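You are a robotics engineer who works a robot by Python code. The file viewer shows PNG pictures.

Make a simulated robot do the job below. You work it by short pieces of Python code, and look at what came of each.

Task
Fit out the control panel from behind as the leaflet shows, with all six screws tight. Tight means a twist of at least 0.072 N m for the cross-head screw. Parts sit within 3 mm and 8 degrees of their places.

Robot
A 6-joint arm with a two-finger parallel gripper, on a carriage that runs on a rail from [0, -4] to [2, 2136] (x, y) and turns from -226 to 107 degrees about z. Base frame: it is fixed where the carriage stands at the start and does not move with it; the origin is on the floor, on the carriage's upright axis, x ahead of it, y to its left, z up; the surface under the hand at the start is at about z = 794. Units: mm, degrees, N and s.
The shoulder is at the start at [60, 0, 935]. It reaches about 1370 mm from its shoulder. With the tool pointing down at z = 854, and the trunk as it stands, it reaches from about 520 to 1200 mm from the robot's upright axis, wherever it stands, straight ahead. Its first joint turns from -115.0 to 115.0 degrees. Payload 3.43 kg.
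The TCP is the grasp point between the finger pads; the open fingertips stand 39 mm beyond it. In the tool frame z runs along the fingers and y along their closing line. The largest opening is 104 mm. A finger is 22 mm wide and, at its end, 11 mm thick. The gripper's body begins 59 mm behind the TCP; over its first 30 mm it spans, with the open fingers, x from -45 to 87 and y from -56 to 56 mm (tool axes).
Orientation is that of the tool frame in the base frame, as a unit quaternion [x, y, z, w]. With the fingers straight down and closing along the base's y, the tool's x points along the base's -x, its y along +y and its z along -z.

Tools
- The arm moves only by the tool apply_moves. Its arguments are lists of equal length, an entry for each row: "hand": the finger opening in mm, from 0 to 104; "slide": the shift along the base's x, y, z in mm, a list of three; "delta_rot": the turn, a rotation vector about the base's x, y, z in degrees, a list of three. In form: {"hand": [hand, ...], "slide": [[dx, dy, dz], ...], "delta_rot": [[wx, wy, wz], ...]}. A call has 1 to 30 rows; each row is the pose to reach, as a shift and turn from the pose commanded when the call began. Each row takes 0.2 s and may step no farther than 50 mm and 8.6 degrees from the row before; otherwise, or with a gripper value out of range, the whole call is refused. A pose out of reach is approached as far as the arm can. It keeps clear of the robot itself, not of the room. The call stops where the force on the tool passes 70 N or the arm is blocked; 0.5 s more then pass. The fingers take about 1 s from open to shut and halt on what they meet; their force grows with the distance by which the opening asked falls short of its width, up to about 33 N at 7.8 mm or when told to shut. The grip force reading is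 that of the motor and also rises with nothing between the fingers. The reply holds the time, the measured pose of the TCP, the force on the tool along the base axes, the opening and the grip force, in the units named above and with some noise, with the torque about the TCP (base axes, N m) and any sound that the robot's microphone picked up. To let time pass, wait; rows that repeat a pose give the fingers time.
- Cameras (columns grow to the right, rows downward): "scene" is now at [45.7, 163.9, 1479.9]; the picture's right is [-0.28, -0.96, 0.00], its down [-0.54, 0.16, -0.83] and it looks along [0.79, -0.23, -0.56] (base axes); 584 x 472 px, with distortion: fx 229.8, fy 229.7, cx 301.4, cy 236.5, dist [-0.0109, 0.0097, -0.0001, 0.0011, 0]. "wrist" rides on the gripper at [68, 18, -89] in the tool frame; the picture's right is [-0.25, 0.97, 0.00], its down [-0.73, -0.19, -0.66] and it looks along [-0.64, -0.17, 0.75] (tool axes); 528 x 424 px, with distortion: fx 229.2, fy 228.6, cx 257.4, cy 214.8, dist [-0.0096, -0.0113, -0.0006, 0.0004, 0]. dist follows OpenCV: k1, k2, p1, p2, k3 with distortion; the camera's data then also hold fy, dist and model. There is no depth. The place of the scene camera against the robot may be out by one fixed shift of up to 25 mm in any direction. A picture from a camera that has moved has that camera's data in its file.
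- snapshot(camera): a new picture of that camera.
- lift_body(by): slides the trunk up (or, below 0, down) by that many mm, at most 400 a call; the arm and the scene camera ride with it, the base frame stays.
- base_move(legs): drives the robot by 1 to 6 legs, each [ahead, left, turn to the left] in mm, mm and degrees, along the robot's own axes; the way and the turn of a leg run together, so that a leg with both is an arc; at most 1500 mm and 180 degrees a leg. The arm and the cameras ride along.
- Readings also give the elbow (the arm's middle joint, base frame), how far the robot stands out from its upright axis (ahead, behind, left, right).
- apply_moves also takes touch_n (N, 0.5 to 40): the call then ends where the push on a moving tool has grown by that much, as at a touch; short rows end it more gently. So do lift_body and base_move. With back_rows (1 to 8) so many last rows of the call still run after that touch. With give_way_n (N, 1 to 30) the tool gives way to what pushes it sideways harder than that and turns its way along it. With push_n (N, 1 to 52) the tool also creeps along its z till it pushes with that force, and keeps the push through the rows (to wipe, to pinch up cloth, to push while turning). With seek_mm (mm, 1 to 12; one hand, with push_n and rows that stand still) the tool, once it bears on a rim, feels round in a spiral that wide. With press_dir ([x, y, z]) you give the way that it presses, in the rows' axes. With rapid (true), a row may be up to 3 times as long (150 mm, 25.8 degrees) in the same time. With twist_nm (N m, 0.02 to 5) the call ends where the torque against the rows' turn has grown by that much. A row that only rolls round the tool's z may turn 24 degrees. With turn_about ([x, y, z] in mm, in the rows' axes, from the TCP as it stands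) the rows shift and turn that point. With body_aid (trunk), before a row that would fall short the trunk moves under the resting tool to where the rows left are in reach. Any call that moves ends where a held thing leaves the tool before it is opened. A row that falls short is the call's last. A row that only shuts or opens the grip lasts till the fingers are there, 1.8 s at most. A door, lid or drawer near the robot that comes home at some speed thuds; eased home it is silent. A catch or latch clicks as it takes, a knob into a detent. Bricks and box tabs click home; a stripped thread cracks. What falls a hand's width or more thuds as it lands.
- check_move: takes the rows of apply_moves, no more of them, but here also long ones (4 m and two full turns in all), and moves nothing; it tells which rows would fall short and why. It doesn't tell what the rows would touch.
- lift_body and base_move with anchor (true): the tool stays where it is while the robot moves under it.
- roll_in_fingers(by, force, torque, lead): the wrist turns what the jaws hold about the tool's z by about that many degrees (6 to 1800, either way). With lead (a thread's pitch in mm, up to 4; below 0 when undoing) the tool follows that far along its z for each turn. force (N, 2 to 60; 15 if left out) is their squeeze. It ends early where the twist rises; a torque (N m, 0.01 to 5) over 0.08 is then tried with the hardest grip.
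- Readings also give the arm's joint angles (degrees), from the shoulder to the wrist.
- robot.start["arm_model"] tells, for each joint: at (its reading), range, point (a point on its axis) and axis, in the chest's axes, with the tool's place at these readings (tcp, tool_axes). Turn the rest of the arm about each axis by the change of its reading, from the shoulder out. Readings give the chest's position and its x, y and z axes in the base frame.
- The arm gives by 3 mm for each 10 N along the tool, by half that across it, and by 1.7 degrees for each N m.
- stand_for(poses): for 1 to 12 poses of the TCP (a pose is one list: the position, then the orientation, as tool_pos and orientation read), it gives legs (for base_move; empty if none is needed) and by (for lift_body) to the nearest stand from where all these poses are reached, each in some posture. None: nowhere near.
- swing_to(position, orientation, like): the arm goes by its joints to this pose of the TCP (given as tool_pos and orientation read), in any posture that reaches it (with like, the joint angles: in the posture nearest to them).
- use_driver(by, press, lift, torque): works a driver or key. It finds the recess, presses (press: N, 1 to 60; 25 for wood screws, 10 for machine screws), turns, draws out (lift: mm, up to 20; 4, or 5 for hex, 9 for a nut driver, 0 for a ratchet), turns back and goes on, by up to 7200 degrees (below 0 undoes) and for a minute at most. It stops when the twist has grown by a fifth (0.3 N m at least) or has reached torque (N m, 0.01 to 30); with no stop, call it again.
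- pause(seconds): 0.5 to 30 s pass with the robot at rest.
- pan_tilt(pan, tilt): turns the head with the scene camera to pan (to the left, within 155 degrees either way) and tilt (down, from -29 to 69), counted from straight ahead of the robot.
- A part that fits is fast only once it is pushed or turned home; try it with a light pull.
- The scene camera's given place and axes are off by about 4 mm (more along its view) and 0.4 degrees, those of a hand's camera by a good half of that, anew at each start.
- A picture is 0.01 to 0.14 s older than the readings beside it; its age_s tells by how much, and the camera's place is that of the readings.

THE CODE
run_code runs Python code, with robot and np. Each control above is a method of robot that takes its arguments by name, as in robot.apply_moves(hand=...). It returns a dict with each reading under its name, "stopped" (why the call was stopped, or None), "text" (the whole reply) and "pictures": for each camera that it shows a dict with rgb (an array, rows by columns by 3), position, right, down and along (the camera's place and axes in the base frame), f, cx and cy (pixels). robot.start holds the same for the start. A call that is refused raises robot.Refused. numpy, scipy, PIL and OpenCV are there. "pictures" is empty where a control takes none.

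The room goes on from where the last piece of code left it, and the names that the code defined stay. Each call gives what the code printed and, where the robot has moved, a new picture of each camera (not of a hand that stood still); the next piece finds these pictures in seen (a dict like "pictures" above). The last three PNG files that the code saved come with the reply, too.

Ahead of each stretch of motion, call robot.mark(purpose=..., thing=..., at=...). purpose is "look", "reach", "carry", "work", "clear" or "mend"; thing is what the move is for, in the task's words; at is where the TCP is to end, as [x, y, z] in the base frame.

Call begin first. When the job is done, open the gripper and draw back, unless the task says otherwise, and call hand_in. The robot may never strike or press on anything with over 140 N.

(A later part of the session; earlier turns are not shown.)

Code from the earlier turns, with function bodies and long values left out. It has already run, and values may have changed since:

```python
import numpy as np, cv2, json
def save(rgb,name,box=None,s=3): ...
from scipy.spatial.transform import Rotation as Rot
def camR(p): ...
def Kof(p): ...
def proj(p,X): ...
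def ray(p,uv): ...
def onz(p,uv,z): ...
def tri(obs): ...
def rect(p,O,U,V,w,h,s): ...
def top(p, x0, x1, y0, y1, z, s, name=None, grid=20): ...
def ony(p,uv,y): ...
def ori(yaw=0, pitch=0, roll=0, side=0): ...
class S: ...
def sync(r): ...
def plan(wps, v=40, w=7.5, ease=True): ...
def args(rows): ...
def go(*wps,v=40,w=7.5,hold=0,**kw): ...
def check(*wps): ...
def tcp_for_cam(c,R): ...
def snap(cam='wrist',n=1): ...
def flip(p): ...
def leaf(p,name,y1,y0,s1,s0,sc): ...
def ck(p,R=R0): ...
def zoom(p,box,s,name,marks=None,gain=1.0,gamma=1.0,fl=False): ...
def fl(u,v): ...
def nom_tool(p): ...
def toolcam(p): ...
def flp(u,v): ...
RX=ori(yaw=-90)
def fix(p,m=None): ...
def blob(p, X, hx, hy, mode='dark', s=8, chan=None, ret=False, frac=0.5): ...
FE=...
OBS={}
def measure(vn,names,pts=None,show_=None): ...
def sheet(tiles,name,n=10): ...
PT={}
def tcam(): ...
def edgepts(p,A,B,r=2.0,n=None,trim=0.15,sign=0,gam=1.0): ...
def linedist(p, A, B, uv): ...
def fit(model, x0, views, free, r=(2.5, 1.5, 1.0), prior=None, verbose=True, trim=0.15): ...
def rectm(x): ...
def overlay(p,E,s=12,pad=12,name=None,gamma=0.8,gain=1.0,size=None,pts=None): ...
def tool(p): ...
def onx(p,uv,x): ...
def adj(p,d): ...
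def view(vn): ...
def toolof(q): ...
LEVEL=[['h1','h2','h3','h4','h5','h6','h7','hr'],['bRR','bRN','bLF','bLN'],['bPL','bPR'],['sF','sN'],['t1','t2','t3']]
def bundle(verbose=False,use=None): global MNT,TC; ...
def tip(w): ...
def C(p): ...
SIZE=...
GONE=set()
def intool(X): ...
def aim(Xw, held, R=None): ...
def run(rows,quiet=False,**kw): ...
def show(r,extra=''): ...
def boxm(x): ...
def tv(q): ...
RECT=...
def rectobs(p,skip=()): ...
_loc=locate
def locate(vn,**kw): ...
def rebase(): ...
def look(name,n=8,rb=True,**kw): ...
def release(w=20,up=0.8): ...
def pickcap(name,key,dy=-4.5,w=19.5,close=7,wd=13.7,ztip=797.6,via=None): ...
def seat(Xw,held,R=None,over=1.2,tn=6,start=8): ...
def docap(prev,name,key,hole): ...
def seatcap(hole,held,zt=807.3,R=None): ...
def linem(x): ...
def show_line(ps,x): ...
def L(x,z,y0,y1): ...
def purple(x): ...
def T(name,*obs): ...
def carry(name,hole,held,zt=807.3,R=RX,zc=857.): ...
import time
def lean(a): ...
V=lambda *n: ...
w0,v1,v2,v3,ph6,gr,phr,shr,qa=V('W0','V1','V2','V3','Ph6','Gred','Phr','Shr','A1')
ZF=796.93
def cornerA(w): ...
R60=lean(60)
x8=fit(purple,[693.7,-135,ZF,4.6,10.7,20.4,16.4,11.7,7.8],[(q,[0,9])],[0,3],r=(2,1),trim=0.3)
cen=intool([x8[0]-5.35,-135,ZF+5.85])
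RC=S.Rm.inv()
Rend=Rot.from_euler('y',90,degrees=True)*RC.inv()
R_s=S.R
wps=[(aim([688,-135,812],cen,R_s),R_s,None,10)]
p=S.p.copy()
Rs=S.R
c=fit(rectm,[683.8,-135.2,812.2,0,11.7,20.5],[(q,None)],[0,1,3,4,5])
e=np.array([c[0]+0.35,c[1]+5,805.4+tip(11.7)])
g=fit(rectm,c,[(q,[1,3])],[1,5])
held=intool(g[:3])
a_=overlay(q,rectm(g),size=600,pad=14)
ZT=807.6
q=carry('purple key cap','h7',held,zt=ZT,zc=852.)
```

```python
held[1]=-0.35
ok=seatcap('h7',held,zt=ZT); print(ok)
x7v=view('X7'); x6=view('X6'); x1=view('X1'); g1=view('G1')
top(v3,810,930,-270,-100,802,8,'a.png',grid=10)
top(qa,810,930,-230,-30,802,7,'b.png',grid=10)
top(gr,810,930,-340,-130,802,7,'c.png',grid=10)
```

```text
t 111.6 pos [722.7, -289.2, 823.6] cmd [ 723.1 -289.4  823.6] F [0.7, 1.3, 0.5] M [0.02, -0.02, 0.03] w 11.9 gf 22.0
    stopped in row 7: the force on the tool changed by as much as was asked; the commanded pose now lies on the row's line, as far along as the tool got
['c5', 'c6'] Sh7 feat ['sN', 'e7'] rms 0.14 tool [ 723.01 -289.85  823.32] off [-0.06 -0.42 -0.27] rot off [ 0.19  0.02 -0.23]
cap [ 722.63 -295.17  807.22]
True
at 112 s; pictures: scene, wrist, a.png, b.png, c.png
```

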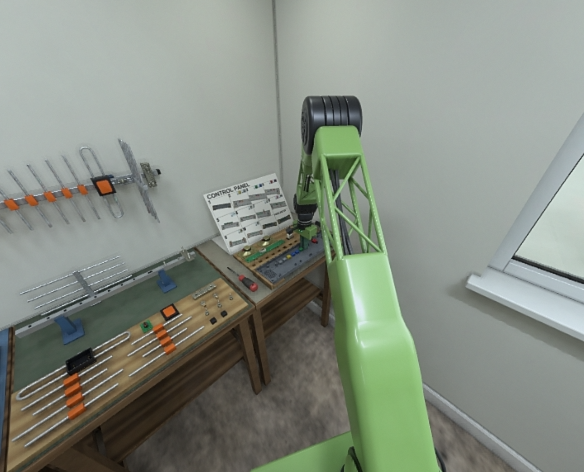

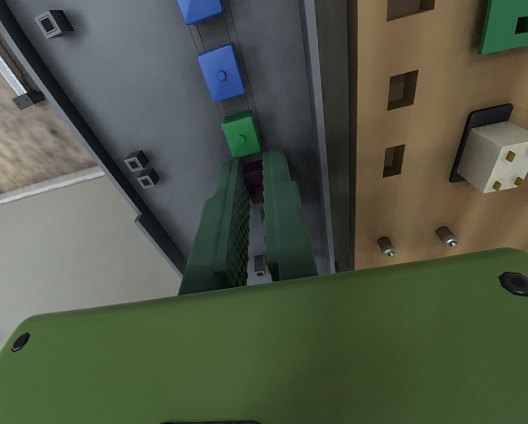

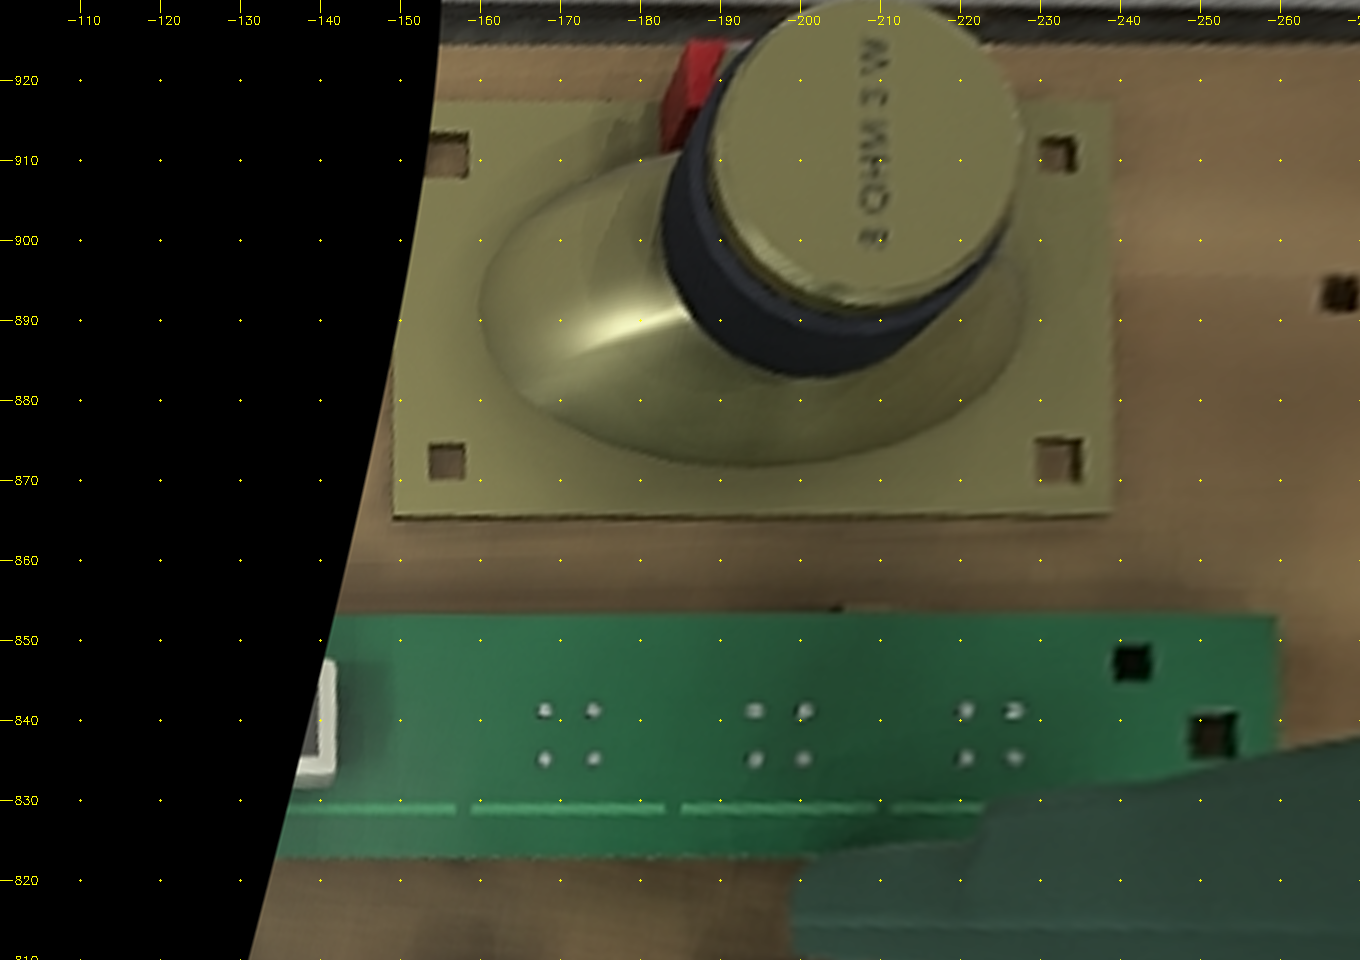

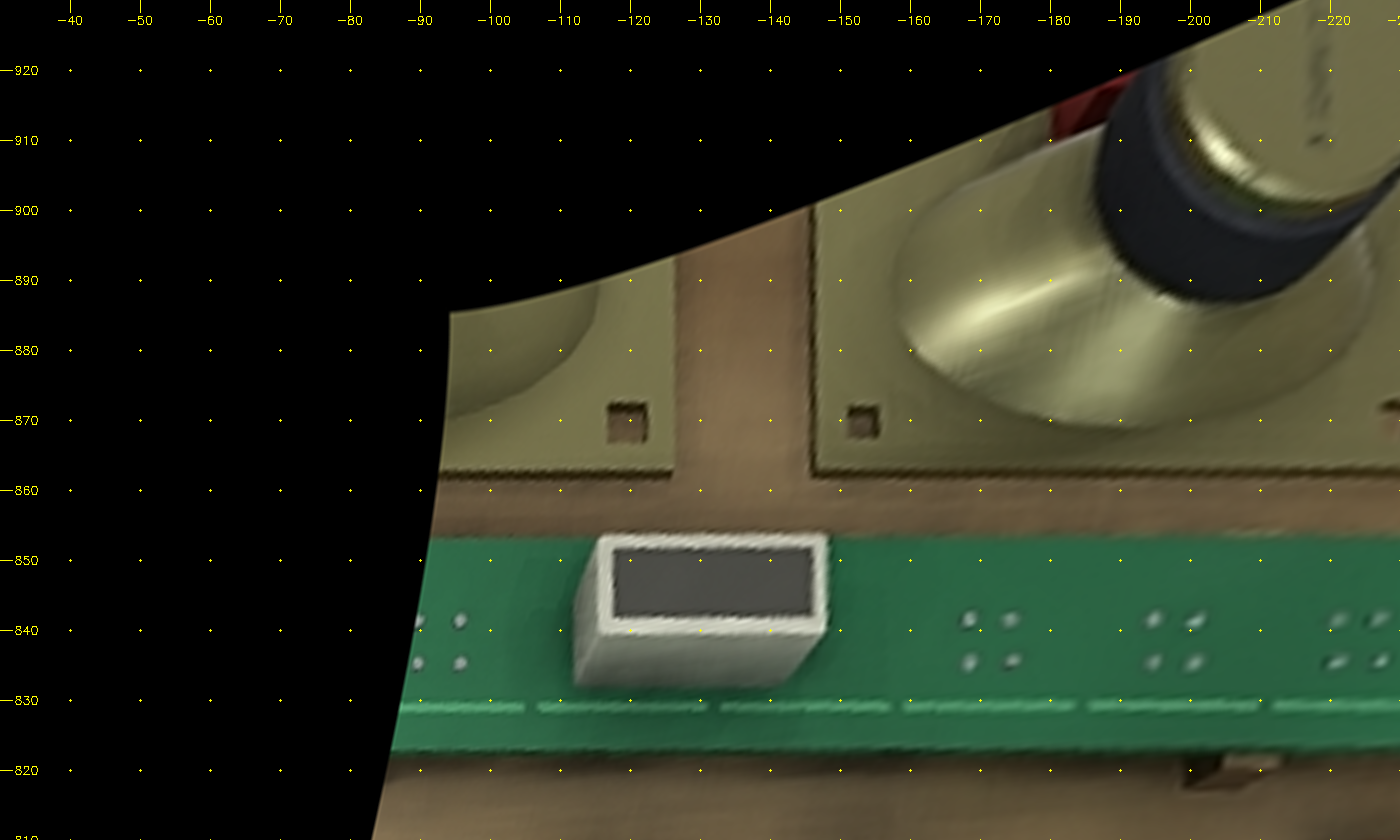

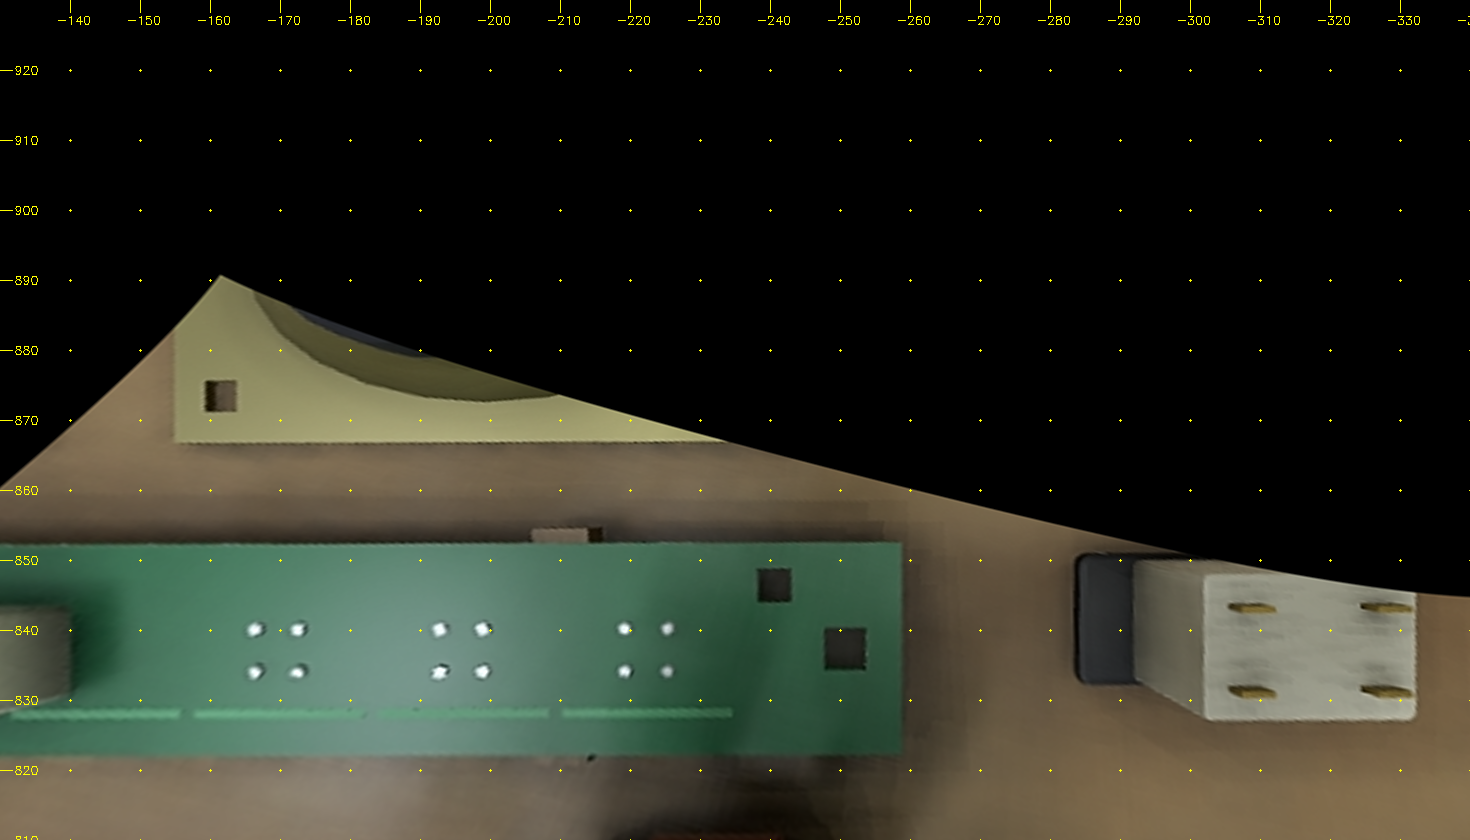

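```python
def multi(X,hx,hy,vns,mode='dark',chan=None,it=3,tiles=None,frac=0.5):
    X=np.array(X,float)
    for i in range(it):
        obs=[];szs=[]
        for vn in vns:
            p=view(vn) if isinstance(vn,str) else vn
            Cc,sz,edge,im,m=blob(p,X,hx,hy,mode=mode,chan=chan,ret=True,frac=frac)
            if not edge: obs.append((p,proj(p,Cc)[0])); szs.append(sz)
            if tiles is not None and i==it-1:
                tt=np.clip(im*1.4,0,255).astype(np.uint8).copy(); cs,_=cv2.findContours(m.astype(np.uint8),cv2.RETR_EXTERNAL,cv2.CHAIN_APPROX_NONE); cv2.drawContours(tt,cs,-1,(255,0,0),1)
                tt=cv2.resize(tt,(150,150)); cv2.putText(tt,vn if isinstance(vn,str) else '',(2,12),0,0.45,(255,255,0),1); tiles.append(tt)
        if len(obs)>1: X,e=tri(obs)
        else: X=onz(obs[0][0],[obs[0][1]],X[2])[0]; e=0
    print(X.round(2),'size',np.mean(szs,0).round(1),'n',len(obs),'err',np.abs(e).max().round(2)); return X
for vn in ('Ph3','Ph4','Ph5','Ph6','P2','Ph7','X5','X6','X7','X1','X10','Ggreen','Gblue1'):
    import io,contextlib
    with contextlib.redirect_stdout(io.StringIO()): _loc(vn)
S.off=np.zeros(3); S.roff=Rot.identity()
G=lambda im: im[...,1]
tl=[]
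pR=multi([846.5,-240.7,803.3],4,4,['V3','Gred','G1','X1','Ph4','Ph5','W0'],chan=G,tiles=tl)
sR=multi([837.5,-250.8,803.3],5,5,['V3','Gred','V2','X1','Ph4','Ph5','W0'],chan=G,tiles=tl)
pL=multi([846.5,-52.5,803.3],4,4,['W0','X7','Gblue1'],chan=G,tiles=tl)
sL=multi([837.5,-42.5,803.3],5,5,['W0','X7','Gblue1'],chan=G,tiles=tl)
sheet(tl,'a.png')
con=fit(rectm,[837.5,-126,815.5,0,12,30],[(qa,None),(w0,None),(view('P2'),[1,2])],range(6))
def circm(x,n=12):
    P=[np.array([x[0]+x[3]*np.cos(a),x[1]+x[3]*np.sin(a),x[2]])/1 for a in np.linspace(0,2*np.pi,n+1)]
    return [(P[i],P[i+1]) for i in range(n)]
def pinm(c,z0,z1,r0,r1): return circm([c[0],c[1],z0,r0])+circm([c[0],c[1],z1,r1])
ims=[overlay(view(vn),pinm([731.4,-122.9],812,819,3.2,1),size=370,pad=8,gamma=0.7) for vn in ('P1','P2','X7','X6')]+[overlay(view(vn),pinm([731.7,-311],812,819,3.2,1),size=370,pad=8,gamma=0.7) for vn in ('V1','V2','Phr','Gred')]
sheet(ims,'b.png',4)
```

```text
[ 846.65 -240.76  803.  ] size [4.5 4.4] n 7 err 0.8
[ 837.61 -250.78  802.93] size [5.6 5.7] n 7 err 0.5
Traceback (most recent call last):
  File "code66", line 24, in <module>
    pL=multi([846.5,-52.5,803.3],4,4,['W0','X7','Gblue1'],chan=G,tiles=tl)
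  File "code66", line 14, in multi
    else: X=onz(obs[0][0],[obs[0][1]],X[2])[0]; e=0
                ~~~^^^
IndexError: list index out of range
at 112 s; pictures: none, as the robot has not moved
```

```python
def circm(x,n=12):
    P=[np.array([x[0]+x[3]*np.cos(a),x[1]+x[3]*np.sin(a),x[2]])/1 for a in np.linspace(0,2*np.pi,n+1)]
    return [(P[i],P[i+1]) for i in range(n)]
def pinm(c,z0,z1,r0,r1): return circm([c[0],c[1],z0,r0])+circm([c[0],c[1],z1,r1])
sheet([top(view(vn),810,930,-150,-20,803,5,None,grid=10) for vn in ('W0','Gblue1')],'a.png',2)
ims=[overlay(view(vn),pinm([731.4,-122.9],812,819,3.2,1),size=370,pad=8,gamma=0.7) for vn in ('P1','P2','X7','X6')]+[overlay(view(vn),pinm([731.7,-311],812,819,3.2,1),size=370,pad=8,gamma=0.7) for vn in ('V1','V2','Phr','Gred')]
sheet(ims,'b.png',4)
con=fit(rectm,[837.5,-126,815.5,0,12,30],[(view('A1'),None),(w0,None)],range(6))
```

```text
fit [836.51, -126.48, 815.99, 0.18, 11.16, 29.7] rms 0.2 n 133
at 112 s; pictures: a.png, b.png
```

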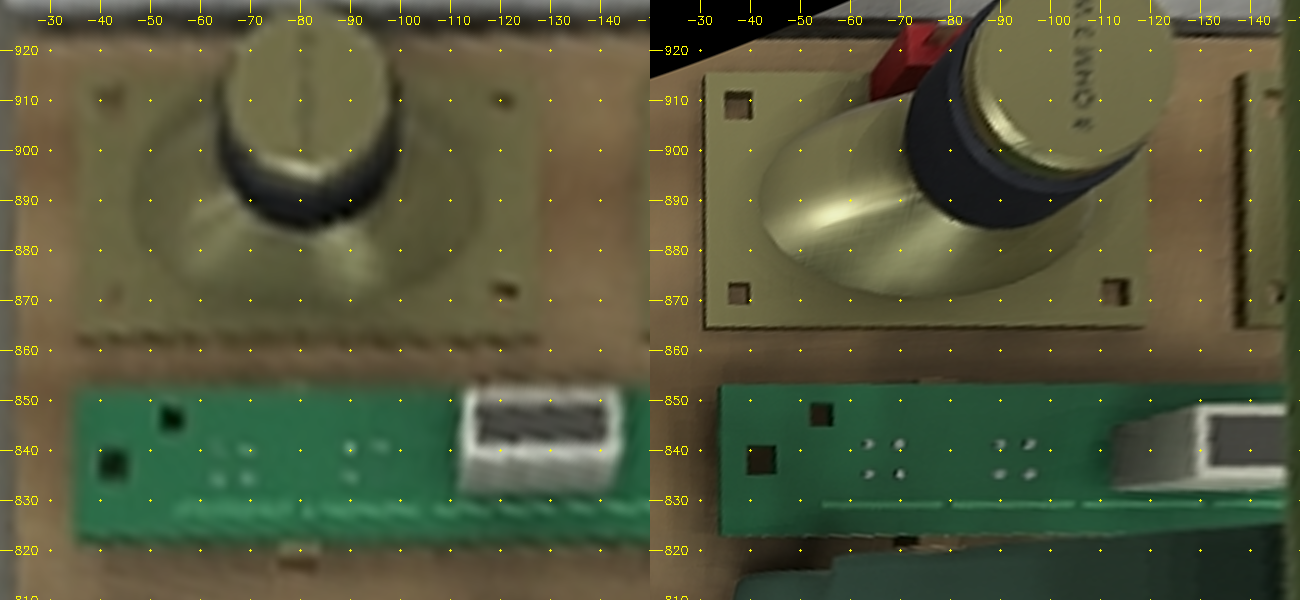

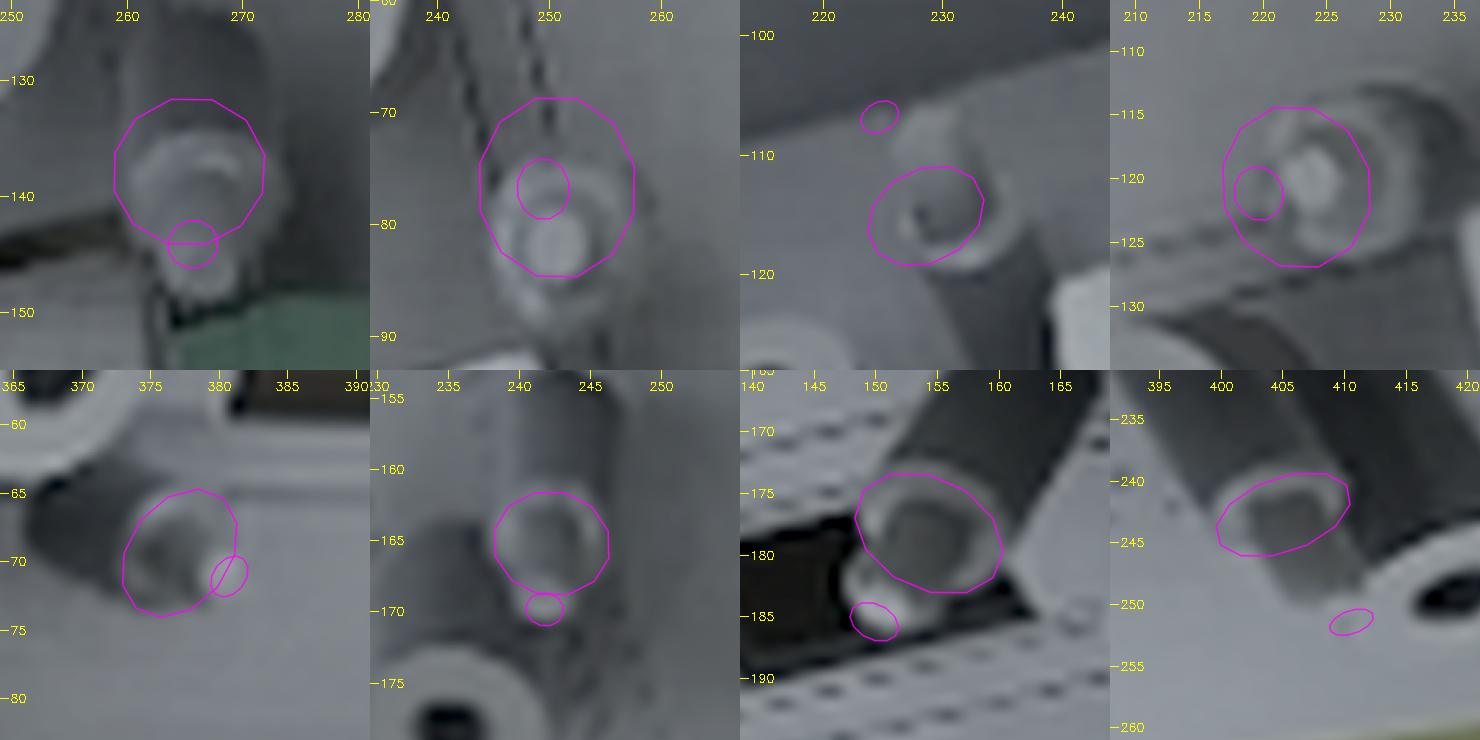

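```python
tl=[]
pL=multi([846.6,-54.4,803],4,4,['W0','X7'],chan=G,tiles=tl)
sL=multi([837.5,-42.5,803],5,5,['W0','X7'],chan=G,tiles=tl)
robot.mark(purpose='clear',thing='purple key cap',at=[float(S.p[0]),float(S.p[1]),850])
release(18,up=1.2)
e=np.array([837.55+0.35,-128,805.8+tip(12)])
robot.mark(purpose='reach',thing='circuit board',at=[float(x) for x in e])
p=S.p.copy()
r=go((p+[0,0,12],None,None,12),(p+[5,8,32],None,None),(e+[-8,-10,30],RX,21),(e+[0,0,16],RX,21,20),v=45)
q=look('B0')
c=fit(rectm,[837.5,-126.4,815.3,0,12,30],[(q,[1,2,3]),(w0,None),(view('A1'),None)],range(6),r=(2,1,1))
overlay(q,rectm(c),size=700,pad=25,name='a.png')
```

```text
[846.32 -54.51 802.86] size [3.6 4. ] n 2 err 0.2
[836.97 -42.66 803.07] size [5.1 5.4] n 2 err 0.0
 t 114.2 pos [838.0, -127.2, 843.8] cmd [ 837.9 -128.   844.3] F [0.3, 0.4, 1.3] M [0.02, -0.03, 0.01] w 20.9 gf 0.1
['c2', 'c3'] B0 feat ['bLF', 'bPL', 'e2'] rms 0.09 tool [ 837.96 -127.88  844.49] off [0.06 0.12 0.15] rot off [ 0.21 -0.13  0.2 ]
fit [836.38, -126.41, 816.2, -0.04, 11.15, 29.65] rms 0.18 n 192
at 114 s; pictures: scene, wrist, a.png
```

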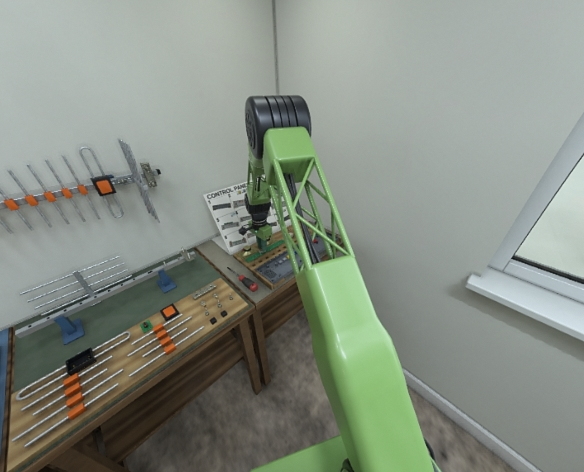

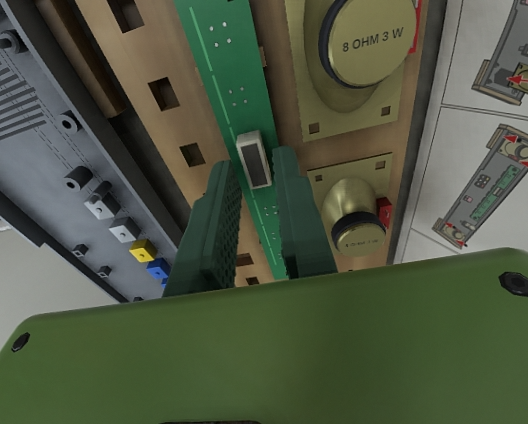

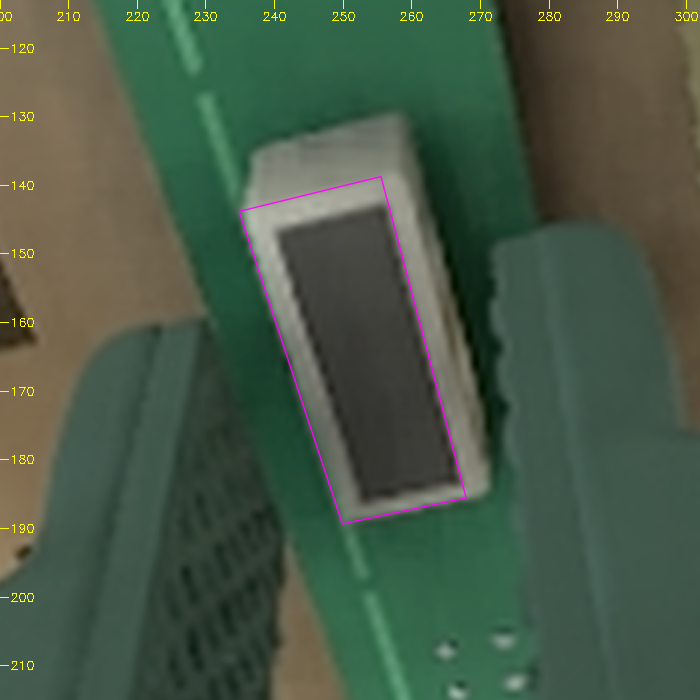

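```python
ZP=803.0
def pcbm(x):  # long edges of the board's top: centre x at y=yc, yaw
    cx,yc,z,yaw,wd,y0,y1=x; t=np.tan(np.radians(yaw))
    return [(np.array([cx+s*wd/2-(y0-yc)*t,y0,z]),np.array([cx+s*wd/2-(y1-yc)*t,y1,z])) for s in (1,-1)]
pb=fit(pcbm,[837.5,-146.6,ZP,0,30,-62,-108],[(q,None)],[0,3,4],trim=0.02)
fit(pcbm,[837.5,-146.6,ZP,0,30,-145,-255],[(view('Gred'),None),(view('V3'),[0])],[0,3,4],trim=0.02)
dots=[blob(q,[837.5+a,y,ZP+0.3],2.4,2.4,mode='bright',chan=lambda im:im[...,0])[0] for y in (-63.6,-69.6,-89.6,-95.6) for a in (-3,3)]
print(np.round(dots,2)); D0=np.mean(dots,0)
e=np.array([837.5+0.35,-128,806+tip(13.3)])
r=go((e,RX,None,6))
r=go((None,None,5))
q=look('B1')
pb=fit(pcbm,[837.5,-146.6,ZP,0,30,-70,-108],[(q,None)],[0,3,4],trim=0.02)
dots=[blob(q,[837.5+a,y,ZP+0.3],2.4,2.4,mode='bright',chan=lambda im:im[...,0])[0] for y in (-69.6,-89.6,-95.6) for a in (-3,3)]
print(np.round(dots,2))
```

```text
fit [837.56, -146.6, 803.0, 0.15, 30.07, -62.0, -108.0] rms 0.11 n 207
fit [837.29, -146.6, 803.0, 0.15, 30.08, -145.0, -255.0] rms 0.36 n 551
[[834.24 -63.69 803.3 ]
 [840.24 -63.72 803.3 ]
 [834.28 -69.75 803.3 ]
 [840.26 -69.73 803.3 ]
 [834.27 -89.66 803.3 ]
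 [840.29 -89.84 803.3 ]
 [834.31 -95.82 803.3 ]
 [840.33 -95.88 803.3 ]]
 t 115.2 pos [838.5, -128.1, 827.1] cmd [ 837.8 -128.   828.8] F [0.4, 0.1, 0.8] M [0.02, 0.04, 0.0] w 20.9 gf 0.0
 t 116.0 pos [838.5, -128.1, 827.2] cmd [ 837.8 -128.   828.8] F [0.0, -0.2, 0.0] M [-0.02, 0.01, 0.0] w 12.8 gf 19.8
    mean force: [-0.11, -0.18, 0.25]
['c1', 'c2', 'c3'] B1 feat ['bLF', 'bPL', 'e2'] rms 0.12 tool [ 837.39 -128.21  827.89] off [-0.46 -0.21 -0.9 ] rot off [-0.11  0.29 -0.35]
fit [837.26, -146.6, 803.0, -0.08, 30.08, -70.0, -108.0] rms 0.1 n 182
[[834.25 -69.69 803.3 ]
 [840.27 -69.77 803.3 ]
 [834.23 -89.76 803.3 ]
 [840.29 -89.68 803.3 ]
 [834.22 -95.73 803.3 ]
 [840.27 -95.79 803.3 ]]
at 116 s; pictures: scene, wrist
```

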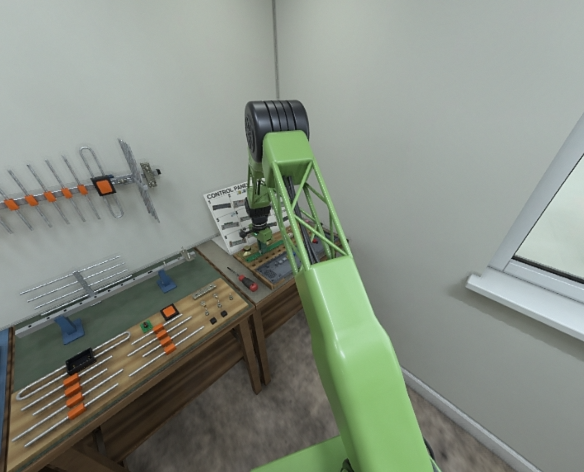

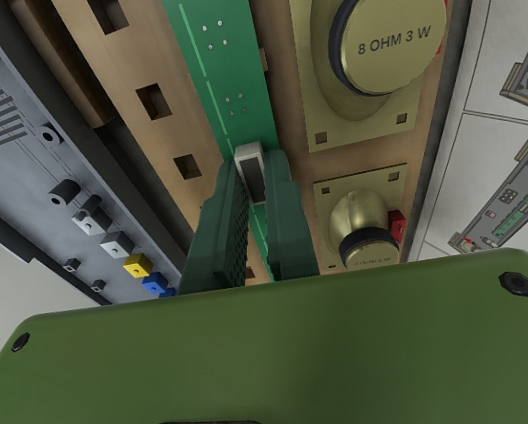

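```python
pref=intool([837.27,-146.7,ZP]); Rp=S.Rm.inv()*Rot.from_euler('z',-0.08,degrees=True)
pdots=[intool(d) for d in dots]
Rt=Rot.from_euler('z',0.11,degrees=True)*Rp.inv()
PC=np.array([722.5,-216.97,813.6])
e=aim(PC,pref,Rt)
robot.mark(purpose='carry',thing='circuit board',at=[float(x) for x in e])
p=S.p.copy()
r=go((p+[0,0,12],None,None,8),(p+[-8,0,34],None,None,20),(e+[12,10,27],Rt,None),(e+[0,0,10],Rt,None,12),v=35)
q=look('B2')
def pcb_in_view(q):
    R=S.Rm*Rp; c=S.t+S.Rm.apply(pref)
    d=[blob(q,S.t+S.Rm.apply(x),2.4,2.4,mode='bright',chan=lambda im:im[...,0])[0]-(S.t+S.Rm.apply(x)) for x in pdots]
    print('board centre',c.round(2),'turn',R.as_rotvec(degrees=True).round(2),'dot shift',np.round(d,2)[:,:2].tolist())
    fit(pcbm,[c[0],c[1],c[2],0,30,c[1]+76,c[1]+38],[(q,None)],[0,3,4],trim=0.02)
pcb_in_view(q)
```

```text
t 118.5 pos [723.4, -197.9, 849.4] cmd [ 722.6 -198.5  848.5] F [0.2, 0.1, -0.3] M [0.03, -0.01, -0.03] w 12.8 gf 20.2
[] B2 feat ['t1', 't2', 'e5', 'e7'] rms 0.08 tool [ 723.4 -198.2  850. ] off [0.85 0.28 1.52] rot off [-0.07 -0.07 -0.22]
board centre [ 723.31 -216.72  825.14] turn [-0.07 -0.07 -0.11] dot shift [[-0.04, -0.04], [0.01, -0.02], [0.01, 0.01], [0.05, -0.01], [-0.02, 0.01], [-0.03, -0.01]]
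fit [723.34, -216.72, 825.14, -0.06, 30.08, -140.72, -178.72] rms 0.09 n 181
at 118 s; pictures: scene, wrist
```

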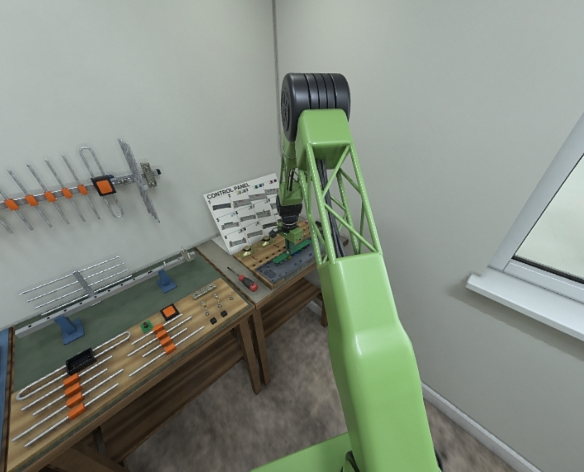

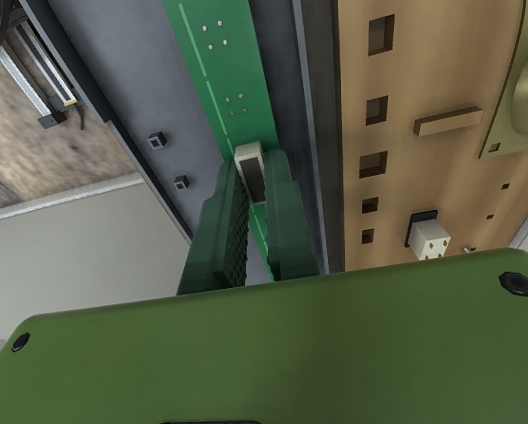

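```python
tl=[]
j={}
for n,y,vs in (('j1',-177,['Ph3','Ph4','Ph5','X6','X7','W0']),('j2',-209,['Ph3','Ph4','Ph5','Ph6','X6','X7','W0']),('j3',-269.5,['V2','Ph5','Ph6','Ph7','X6','W0']),('j4',-280,['V2','Ph6','Ph7','X6','W0'])):
    X=onz(w0,[{'j1':(189.7,69.2),'j2':(166.8,76.5),'j3':(125.3,88.7),'j4':(119,90.5)}[n]],803)[0]
    print(X.round(1))
print(tri([(w0,(189.7,69.2)),(view('Ph5'),(84.5,54.5)),(view('X7'),(340.3,200.5))]))
```

```text
[ 666.7 -176.4  803. ]
[ 666.6 -208.   803. ]
[ 665.  -267.9  803. ]
[ 664.7 -277.4  803. ]
(array([ 665.60002081, -175.97790208,  802.96741626]), [array([-0. , -1.1]), array([0.8, 0.1]), array([ 0.2, -1.8])])
at 118 s; pictures: none, as the robot has not moved
```

```python
tl=[]
for n,X,vs in (('j1',[666.7,-176.4,803],['Ph3','Ph4','Ph5','X6','W0']),('j2',[666.6,-208,803],['Ph3','Ph4','Ph5','Ph6','X6','W0']),('j3',[665,-267.9,803],['V2','Ph6','Ph7','X6','W0']),('j4',[664.7,-277.4,803],['V2','Ph6','Ph7','X6','W0'])):
    PT[n]=multi(X,3.3,3.3,vs,tiles=tl); FE[n]=(PT[n].copy(),3.3,3.3); SIZE[n]=(3.8,3.8)
sheet(tl,'a.png',11)
GONE|={'bPL','bPR'}
S.p=S.p.copy(); q=locate('B2'); rebase(); pcb_in_view(q)
```

```text
[ 666.36 -176.18  805.04] size [3.8 3.7] n 5 err 0.6
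[ 666.84 -209.02  803.  ] size [3.5 3.4] n 1 err 0
[ 664.87 -267.92  803.  ] size [3.3 3.1] n 1 err 0
Traceback (most recent call last):
  File "code72", line 4, in <module>
    PT[n]=multi(X,3.3,3.3,vs,tiles=tl); FE[n]=(PT[n].copy(),3.3,3.3); SIZE[n]=(3.8,3.8)
          ~~~~~^^^^^^^^^^^^^^^^^^^^^^^
  File "code66", line 14, in multi
    else: X=onz(obs[0][0],[obs[0][1]],X[2])[0]; e=0
                ~~~^^^
IndexError: list index out of range
at 118 s; pictures: none, as the robot has not moved
```

```python
tl=[]
for n,uv,vs in (('j1',(189.7,69.2),['Ph3','Ph4','Ph5','X6','W0']),('j2',(166.8,76.5),['Ph3','Ph4','Ph5','Ph6','X6','W0']),('j3',(125.3,88.7),['V2','Ph6','Ph7','X6','W0']),('j4',(119,90.5),['V2','Ph6','Ph7','X6','W0'])):
    X=onz(w0,[uv],805.04 if n in('j1','j2') else 805.04)[0]; print(X.round(1))
    try:
        PT[n]=multi(X,3.3,3.3,vs,tiles=tl); FE[n]=(PT[n].copy(),3.3,3.3); SIZE[n]=(3.8,3.8)
    except Exception as ex: print(n,'failed')
sheet(tl,'a.png',11)
```

```text
[ 666.5 -175.8  805. ]
[ 666.35 -176.19  805.02] size [3.8 3.7] n 5 err 0.6
[ 666.4 -207.3  805. ]
[ 666.48 -208.26  805.01] size [3.8 3.8] n 6 err 0.6
[ 664.9 -266.8  805. ]
[ 664.86 -266.71  805.47] size [3.8 3.8] n 5 err 0.7
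[ 664.6 -276.2  805. ]
j4 failed
at 118 s; pictures: a.png
```

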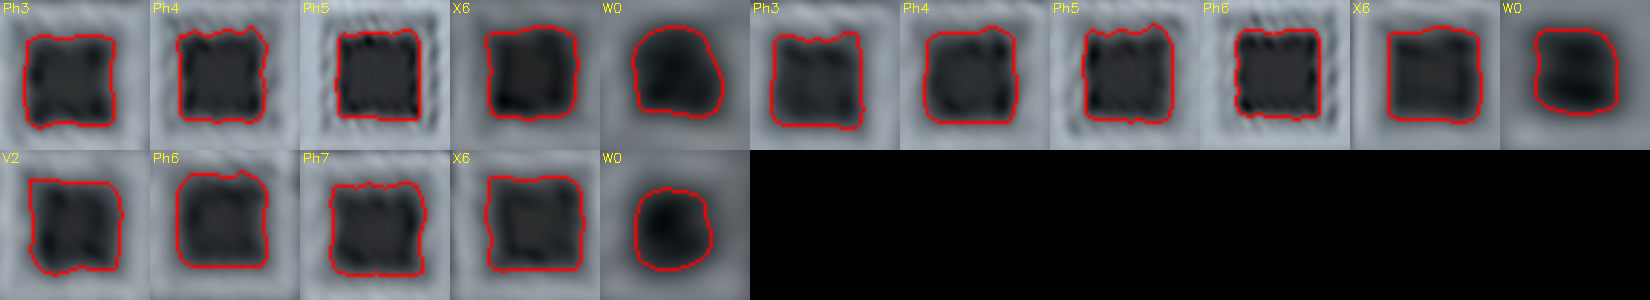

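```python
PT['j4']=np.array([664.85,-277.0,805.3]); FE['j4']=(PT['j4'].copy(),3.1,3.1); SIZE['j4']=(3.8,3.8)
for n,y,s in (('e1',-46.2,(11.3,14.4)),('e3',-120.5,(11.3,14.4)),('e4',-157.7,(11.3,14.4)),('e8',-305.8,(9.4,18.3))):
    PT[n]=np.array([797.5,y,794.]); FE[n]=(PT[n].copy(),9,12); SIZE[n]=s; LEVEL[4].append(n)
LEVEL[5]=['j1','j2','j3','j4']; LEVEL=LEVEL[:6]
USE=['W0','V1','V2','V3','L3','G1','A1','Gyellow','Gred','Phr','Ph6','Gblue2','Ph3','Ph4','Ph5','X1','X5','X6','X7','X10','Ph7','B0','B2']
with contextlib.redirect_stdout(io.StringIO()):
    for vn in USE:
        if vn!='L3': _loc(vn,skip=('e1','e3','e4') if vn in USE[:15] else ())
t0=time.time(); bundle(False,use=USE); print(time.time()-t0)
for n in PT:
    if not n.startswith('lf'): print(n,PT[n].round(2),sum(1 for (v,m) in OBS if m==n and v in USE))
q=locate('B2'); rebase(); pcb_in_view(q)
```

```text
mount [-5.902 -0.341  2.949  0.039  0.041 -0.085] +- [0.198 0.18  0.271 0.029 0.031 0.062] rms px 0.061 max 0.32
6.7871880531311035
h3 [ 722.72 -188.9   797.07] 5
h4 [ 722.7  -214.92  797.03] 6
h5 [ 722.68 -240.87  797.08] 6
h6 [ 722.67 -266.84  797.05] 4
h7 [ 722.68 -294.81  797.07] 5
hr [ 722.48 -364.88  797.08] 3
bRR [ 742.67 -451.9   805.16] 6
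bRN [ 662.65 -411.87  805.13] 3
bPR [ 722.69 -320.9   812.18] 7
sF [ 739.71 -364.96  812.31] 7
sN [ 705.8  -364.89  812.38] 7
t1 [ 897.87 -275.92  794.17] 9
t2 [ 897.94 -308.    794.1 ] 9
h1 [ 722.73 -136.96  797.02] 3
h2 [ 722.72 -162.88  797.05] 4
bPL [ 722.83 -112.98  812.2 ] 10
bLF [742.83 -82.03 805.17] 9
bLN [662.86 -41.93 805.13] 3
t3 [ 897.77 -362.56  794.22] 3
e5 [ 797.74 -194.97  794.22] 8
e2 [797.76 -84.02 794.19] 3
e7 [ 797.64 -268.75  794.32] 11
j1 [ 666.86 -176.04  805.31] 12
j2 [ 666.87 -208.05  805.31] 15
j3 [ 664.86 -266.45  805.31] 8
j4 [ 664.87 -277.42  805.36] 9
e1 [797.78 -46.97 794.22] 2
e3 [ 797.8  -120.96  794.21] 4
e4 [ 797.84 -157.93  794.18] 4
e8 [ 797.66 -305.78  794.29] 9
[] B2 feat ['t1', 't2', 'e5', 'e7', 'j1', 'j2', 'e4', 'e8'] rms 0.06 tool [ 723.61 -198.5   849.92] off [ 0.21 -0.3  -0.09] rot off [0.   0.01 0.1 ]
board centre [ 723.54 -217.02  825.05] turn [-0.07 -0.06 -0.02] dot shift [[0.29, -0.07], [0.34, -0.05], [0.27, 0.0], [0.32, -0.06], [0.23, -0.03], [0.23, -0.08]]
fit [723.68, -217.02, 825.05, -0.13, 30.09, -141.02, -179.02] rms 0.09 n 181
at 118 s; pictures: none, as the robot has not moved
```

```python
ZF=797.05; ZTR=794.2; ZT=807.75
for k in list(RECT): del RECT[k]
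pref=pref+S.Rm.inv().apply([0.27,-0.05,0]); pdots=[x+S.Rm.inv().apply([0.27,-0.05,0]) for x in pdots]
Rt=Rot.from_euler('z',-0.0,degrees=True)*Rp.inv()
PC=np.array([722.75,-216.95,813.8])
r=seat(PC,pref,Rt,over=1.0,tn=5,start=8)
q=look('B3'); pcb_in_view(q)
```

```text
t 120.5 pos [722.3, -197.9, 838.6] cmd [ 722.6 -198.4  838.6] F [-0.3, -0.6, 0.0] M [0.02, 0.02, 0.01] w 12.8 gf 20.1
    stopped in row 7: the force on the tool changed by as much as was asked; the commanded pose now lies on the row's line, as far along as the tool got
[] B3 feat ['t2', 'e5', 'e7', 'j1', 'j2', 'e4', 'e8'] rms 0.04 tool [ 722.3  -198.62  838.89] off [-0.27 -0.21  0.31] rot off [-0.06 -0.12  0.2 ]
board centre [ 722.59 -217.18  814.03] turn [-0.06 -0.12  0.2 ] dot shift [[-0.07, 0.01], [-0.02, 0.07], [-0.1, 0.04], [-0.03, 0.01], [-0.02, 0.11], [-0.13, -0.01]]
fit [722.42, -217.18, 814.03, 0.09, 30.12, -141.18, -179.18] rms 0.12 n 181
at 121 s; pictures: scene, wrist
```

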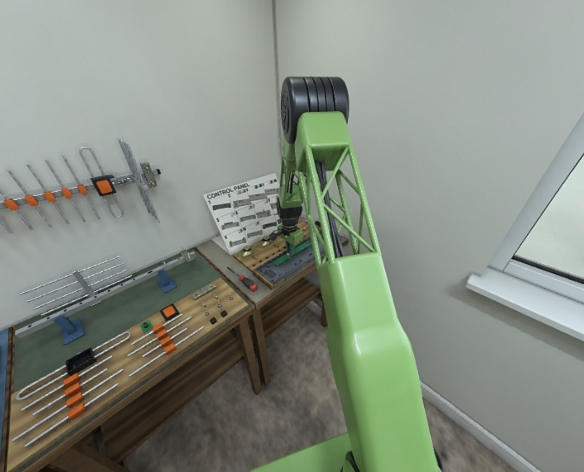

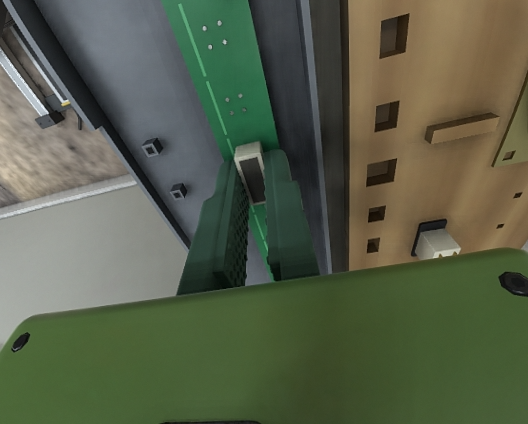

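```python
v1,x1,ph7,v2,x5,ph6,w0=V('V1','X1','Ph7','V2','X5','Ph6','W0')
SC={}
for n,(x,y) in {'a':(797.7,-374),'b':(797.7,-411),'c':(797.7,-448),'d':(837.5,-374),'e':(837.5,-411)}.items():
    SC[n]=np.array([x,y,807.5])
def scrm(c,r=3.7): return circm([c[0],c[1],c[2],r])+circm([c[0],c[1],c[2]-3,r])+circm([c[0],c[1],ZTR,3.3])
ims=[]
for n,vs in (('a',(v1,x1,ph7,x5,w0)),('d',(v1,x1,ph7,x5,ph6))):
    for p in vs: ims.append(overlay(p,scrm(SC[n]),size=310,pad=5,gamma=0.8))
sheet(ims,'a.png',5)
ims=[zoom(p,(c[0]-14,c[1]-14,c[0]+14,c[1]+14),16,None,gamma=0.9) for p in (v1,v2,view('Gyellow'),view('Ph5'),ph6,ph7) for c in [np.round(proj(p,[898,-346,800])[0])]]
sheet(ims,'b.png',3)
```

```text
at 121 s; pictures: a.png, b.png
```

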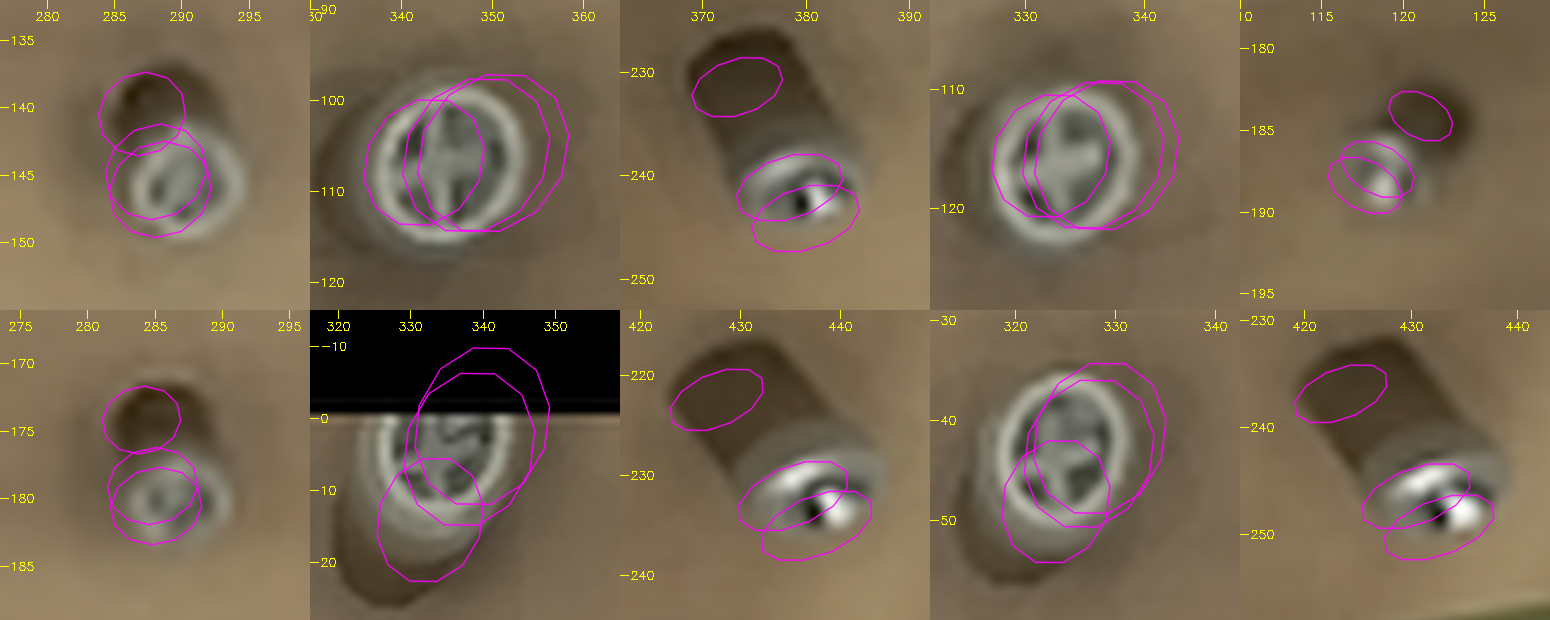

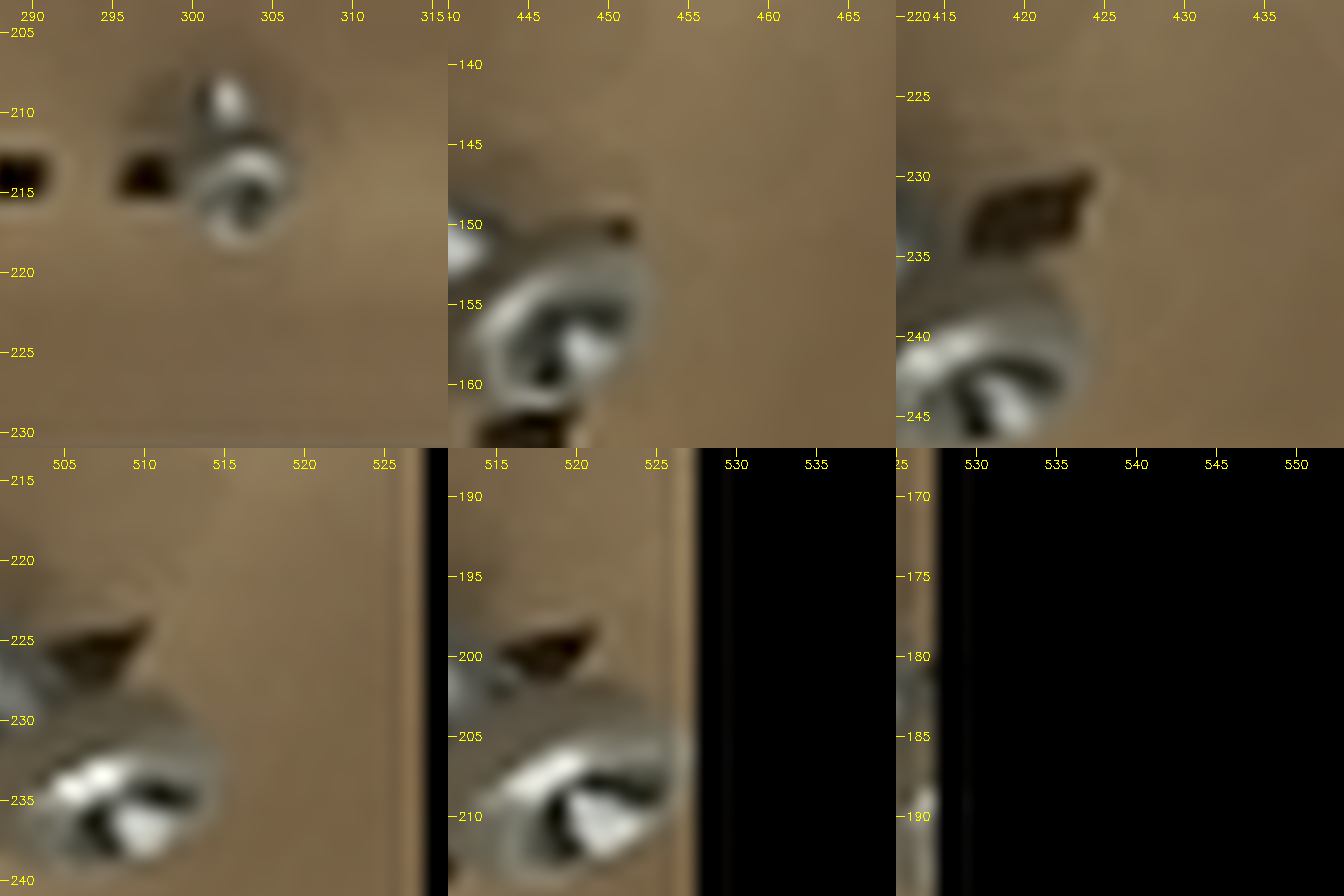

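```python
gy=view('Gyellow'); ph5=view('Ph5')
SC['a']=T('a',(v1,(290.6,145.6)),(x1,(344.6,107)),(ph7,(379.8,242)),(x5,(333.2,116.4)))
SC['d']=T('d',(v1,(286.8,180.3)),(ph7,(438,233)),(x5,(324.8,42.8)))
SC['f']=T('loose',(v1,(303.3,215.4)),(v2,(447.3,157.3)),(gy,(418.7,244.2)),(ph5,(508.5,236.5)))
def scrm(c,r=3.9,rt=3.4,h=3.2,L=None):
    E=circm([c[0],c[1],c[2],rt])+circm([c[0],c[1],c[2]-h,r])
    return E+(circm([c[0],c[1],ZTR,3.7]) if L is None else circm([c[0],c[1],c[2]-h-L,1.9]))
ims=[overlay(p,scrm(SC['a']),size=380,pad=5) for p in (v1,x1,ph7,x5)]+[overlay(p,scrm(SC['f'],L=SC['f'][2]-3.2-ZTR),size=380,pad=5) for p in (v1,v2,gy,ph5)]
sheet(ims,'a.png',4)
```

```text
a [ 797.6 -371.8  807. ] err 0.3
d [ 837.5 -372.1  807.1] err 0.2
loose [ 889.4 -347.1  806.6] err 1.1
at 121 s; pictures: a.png
```

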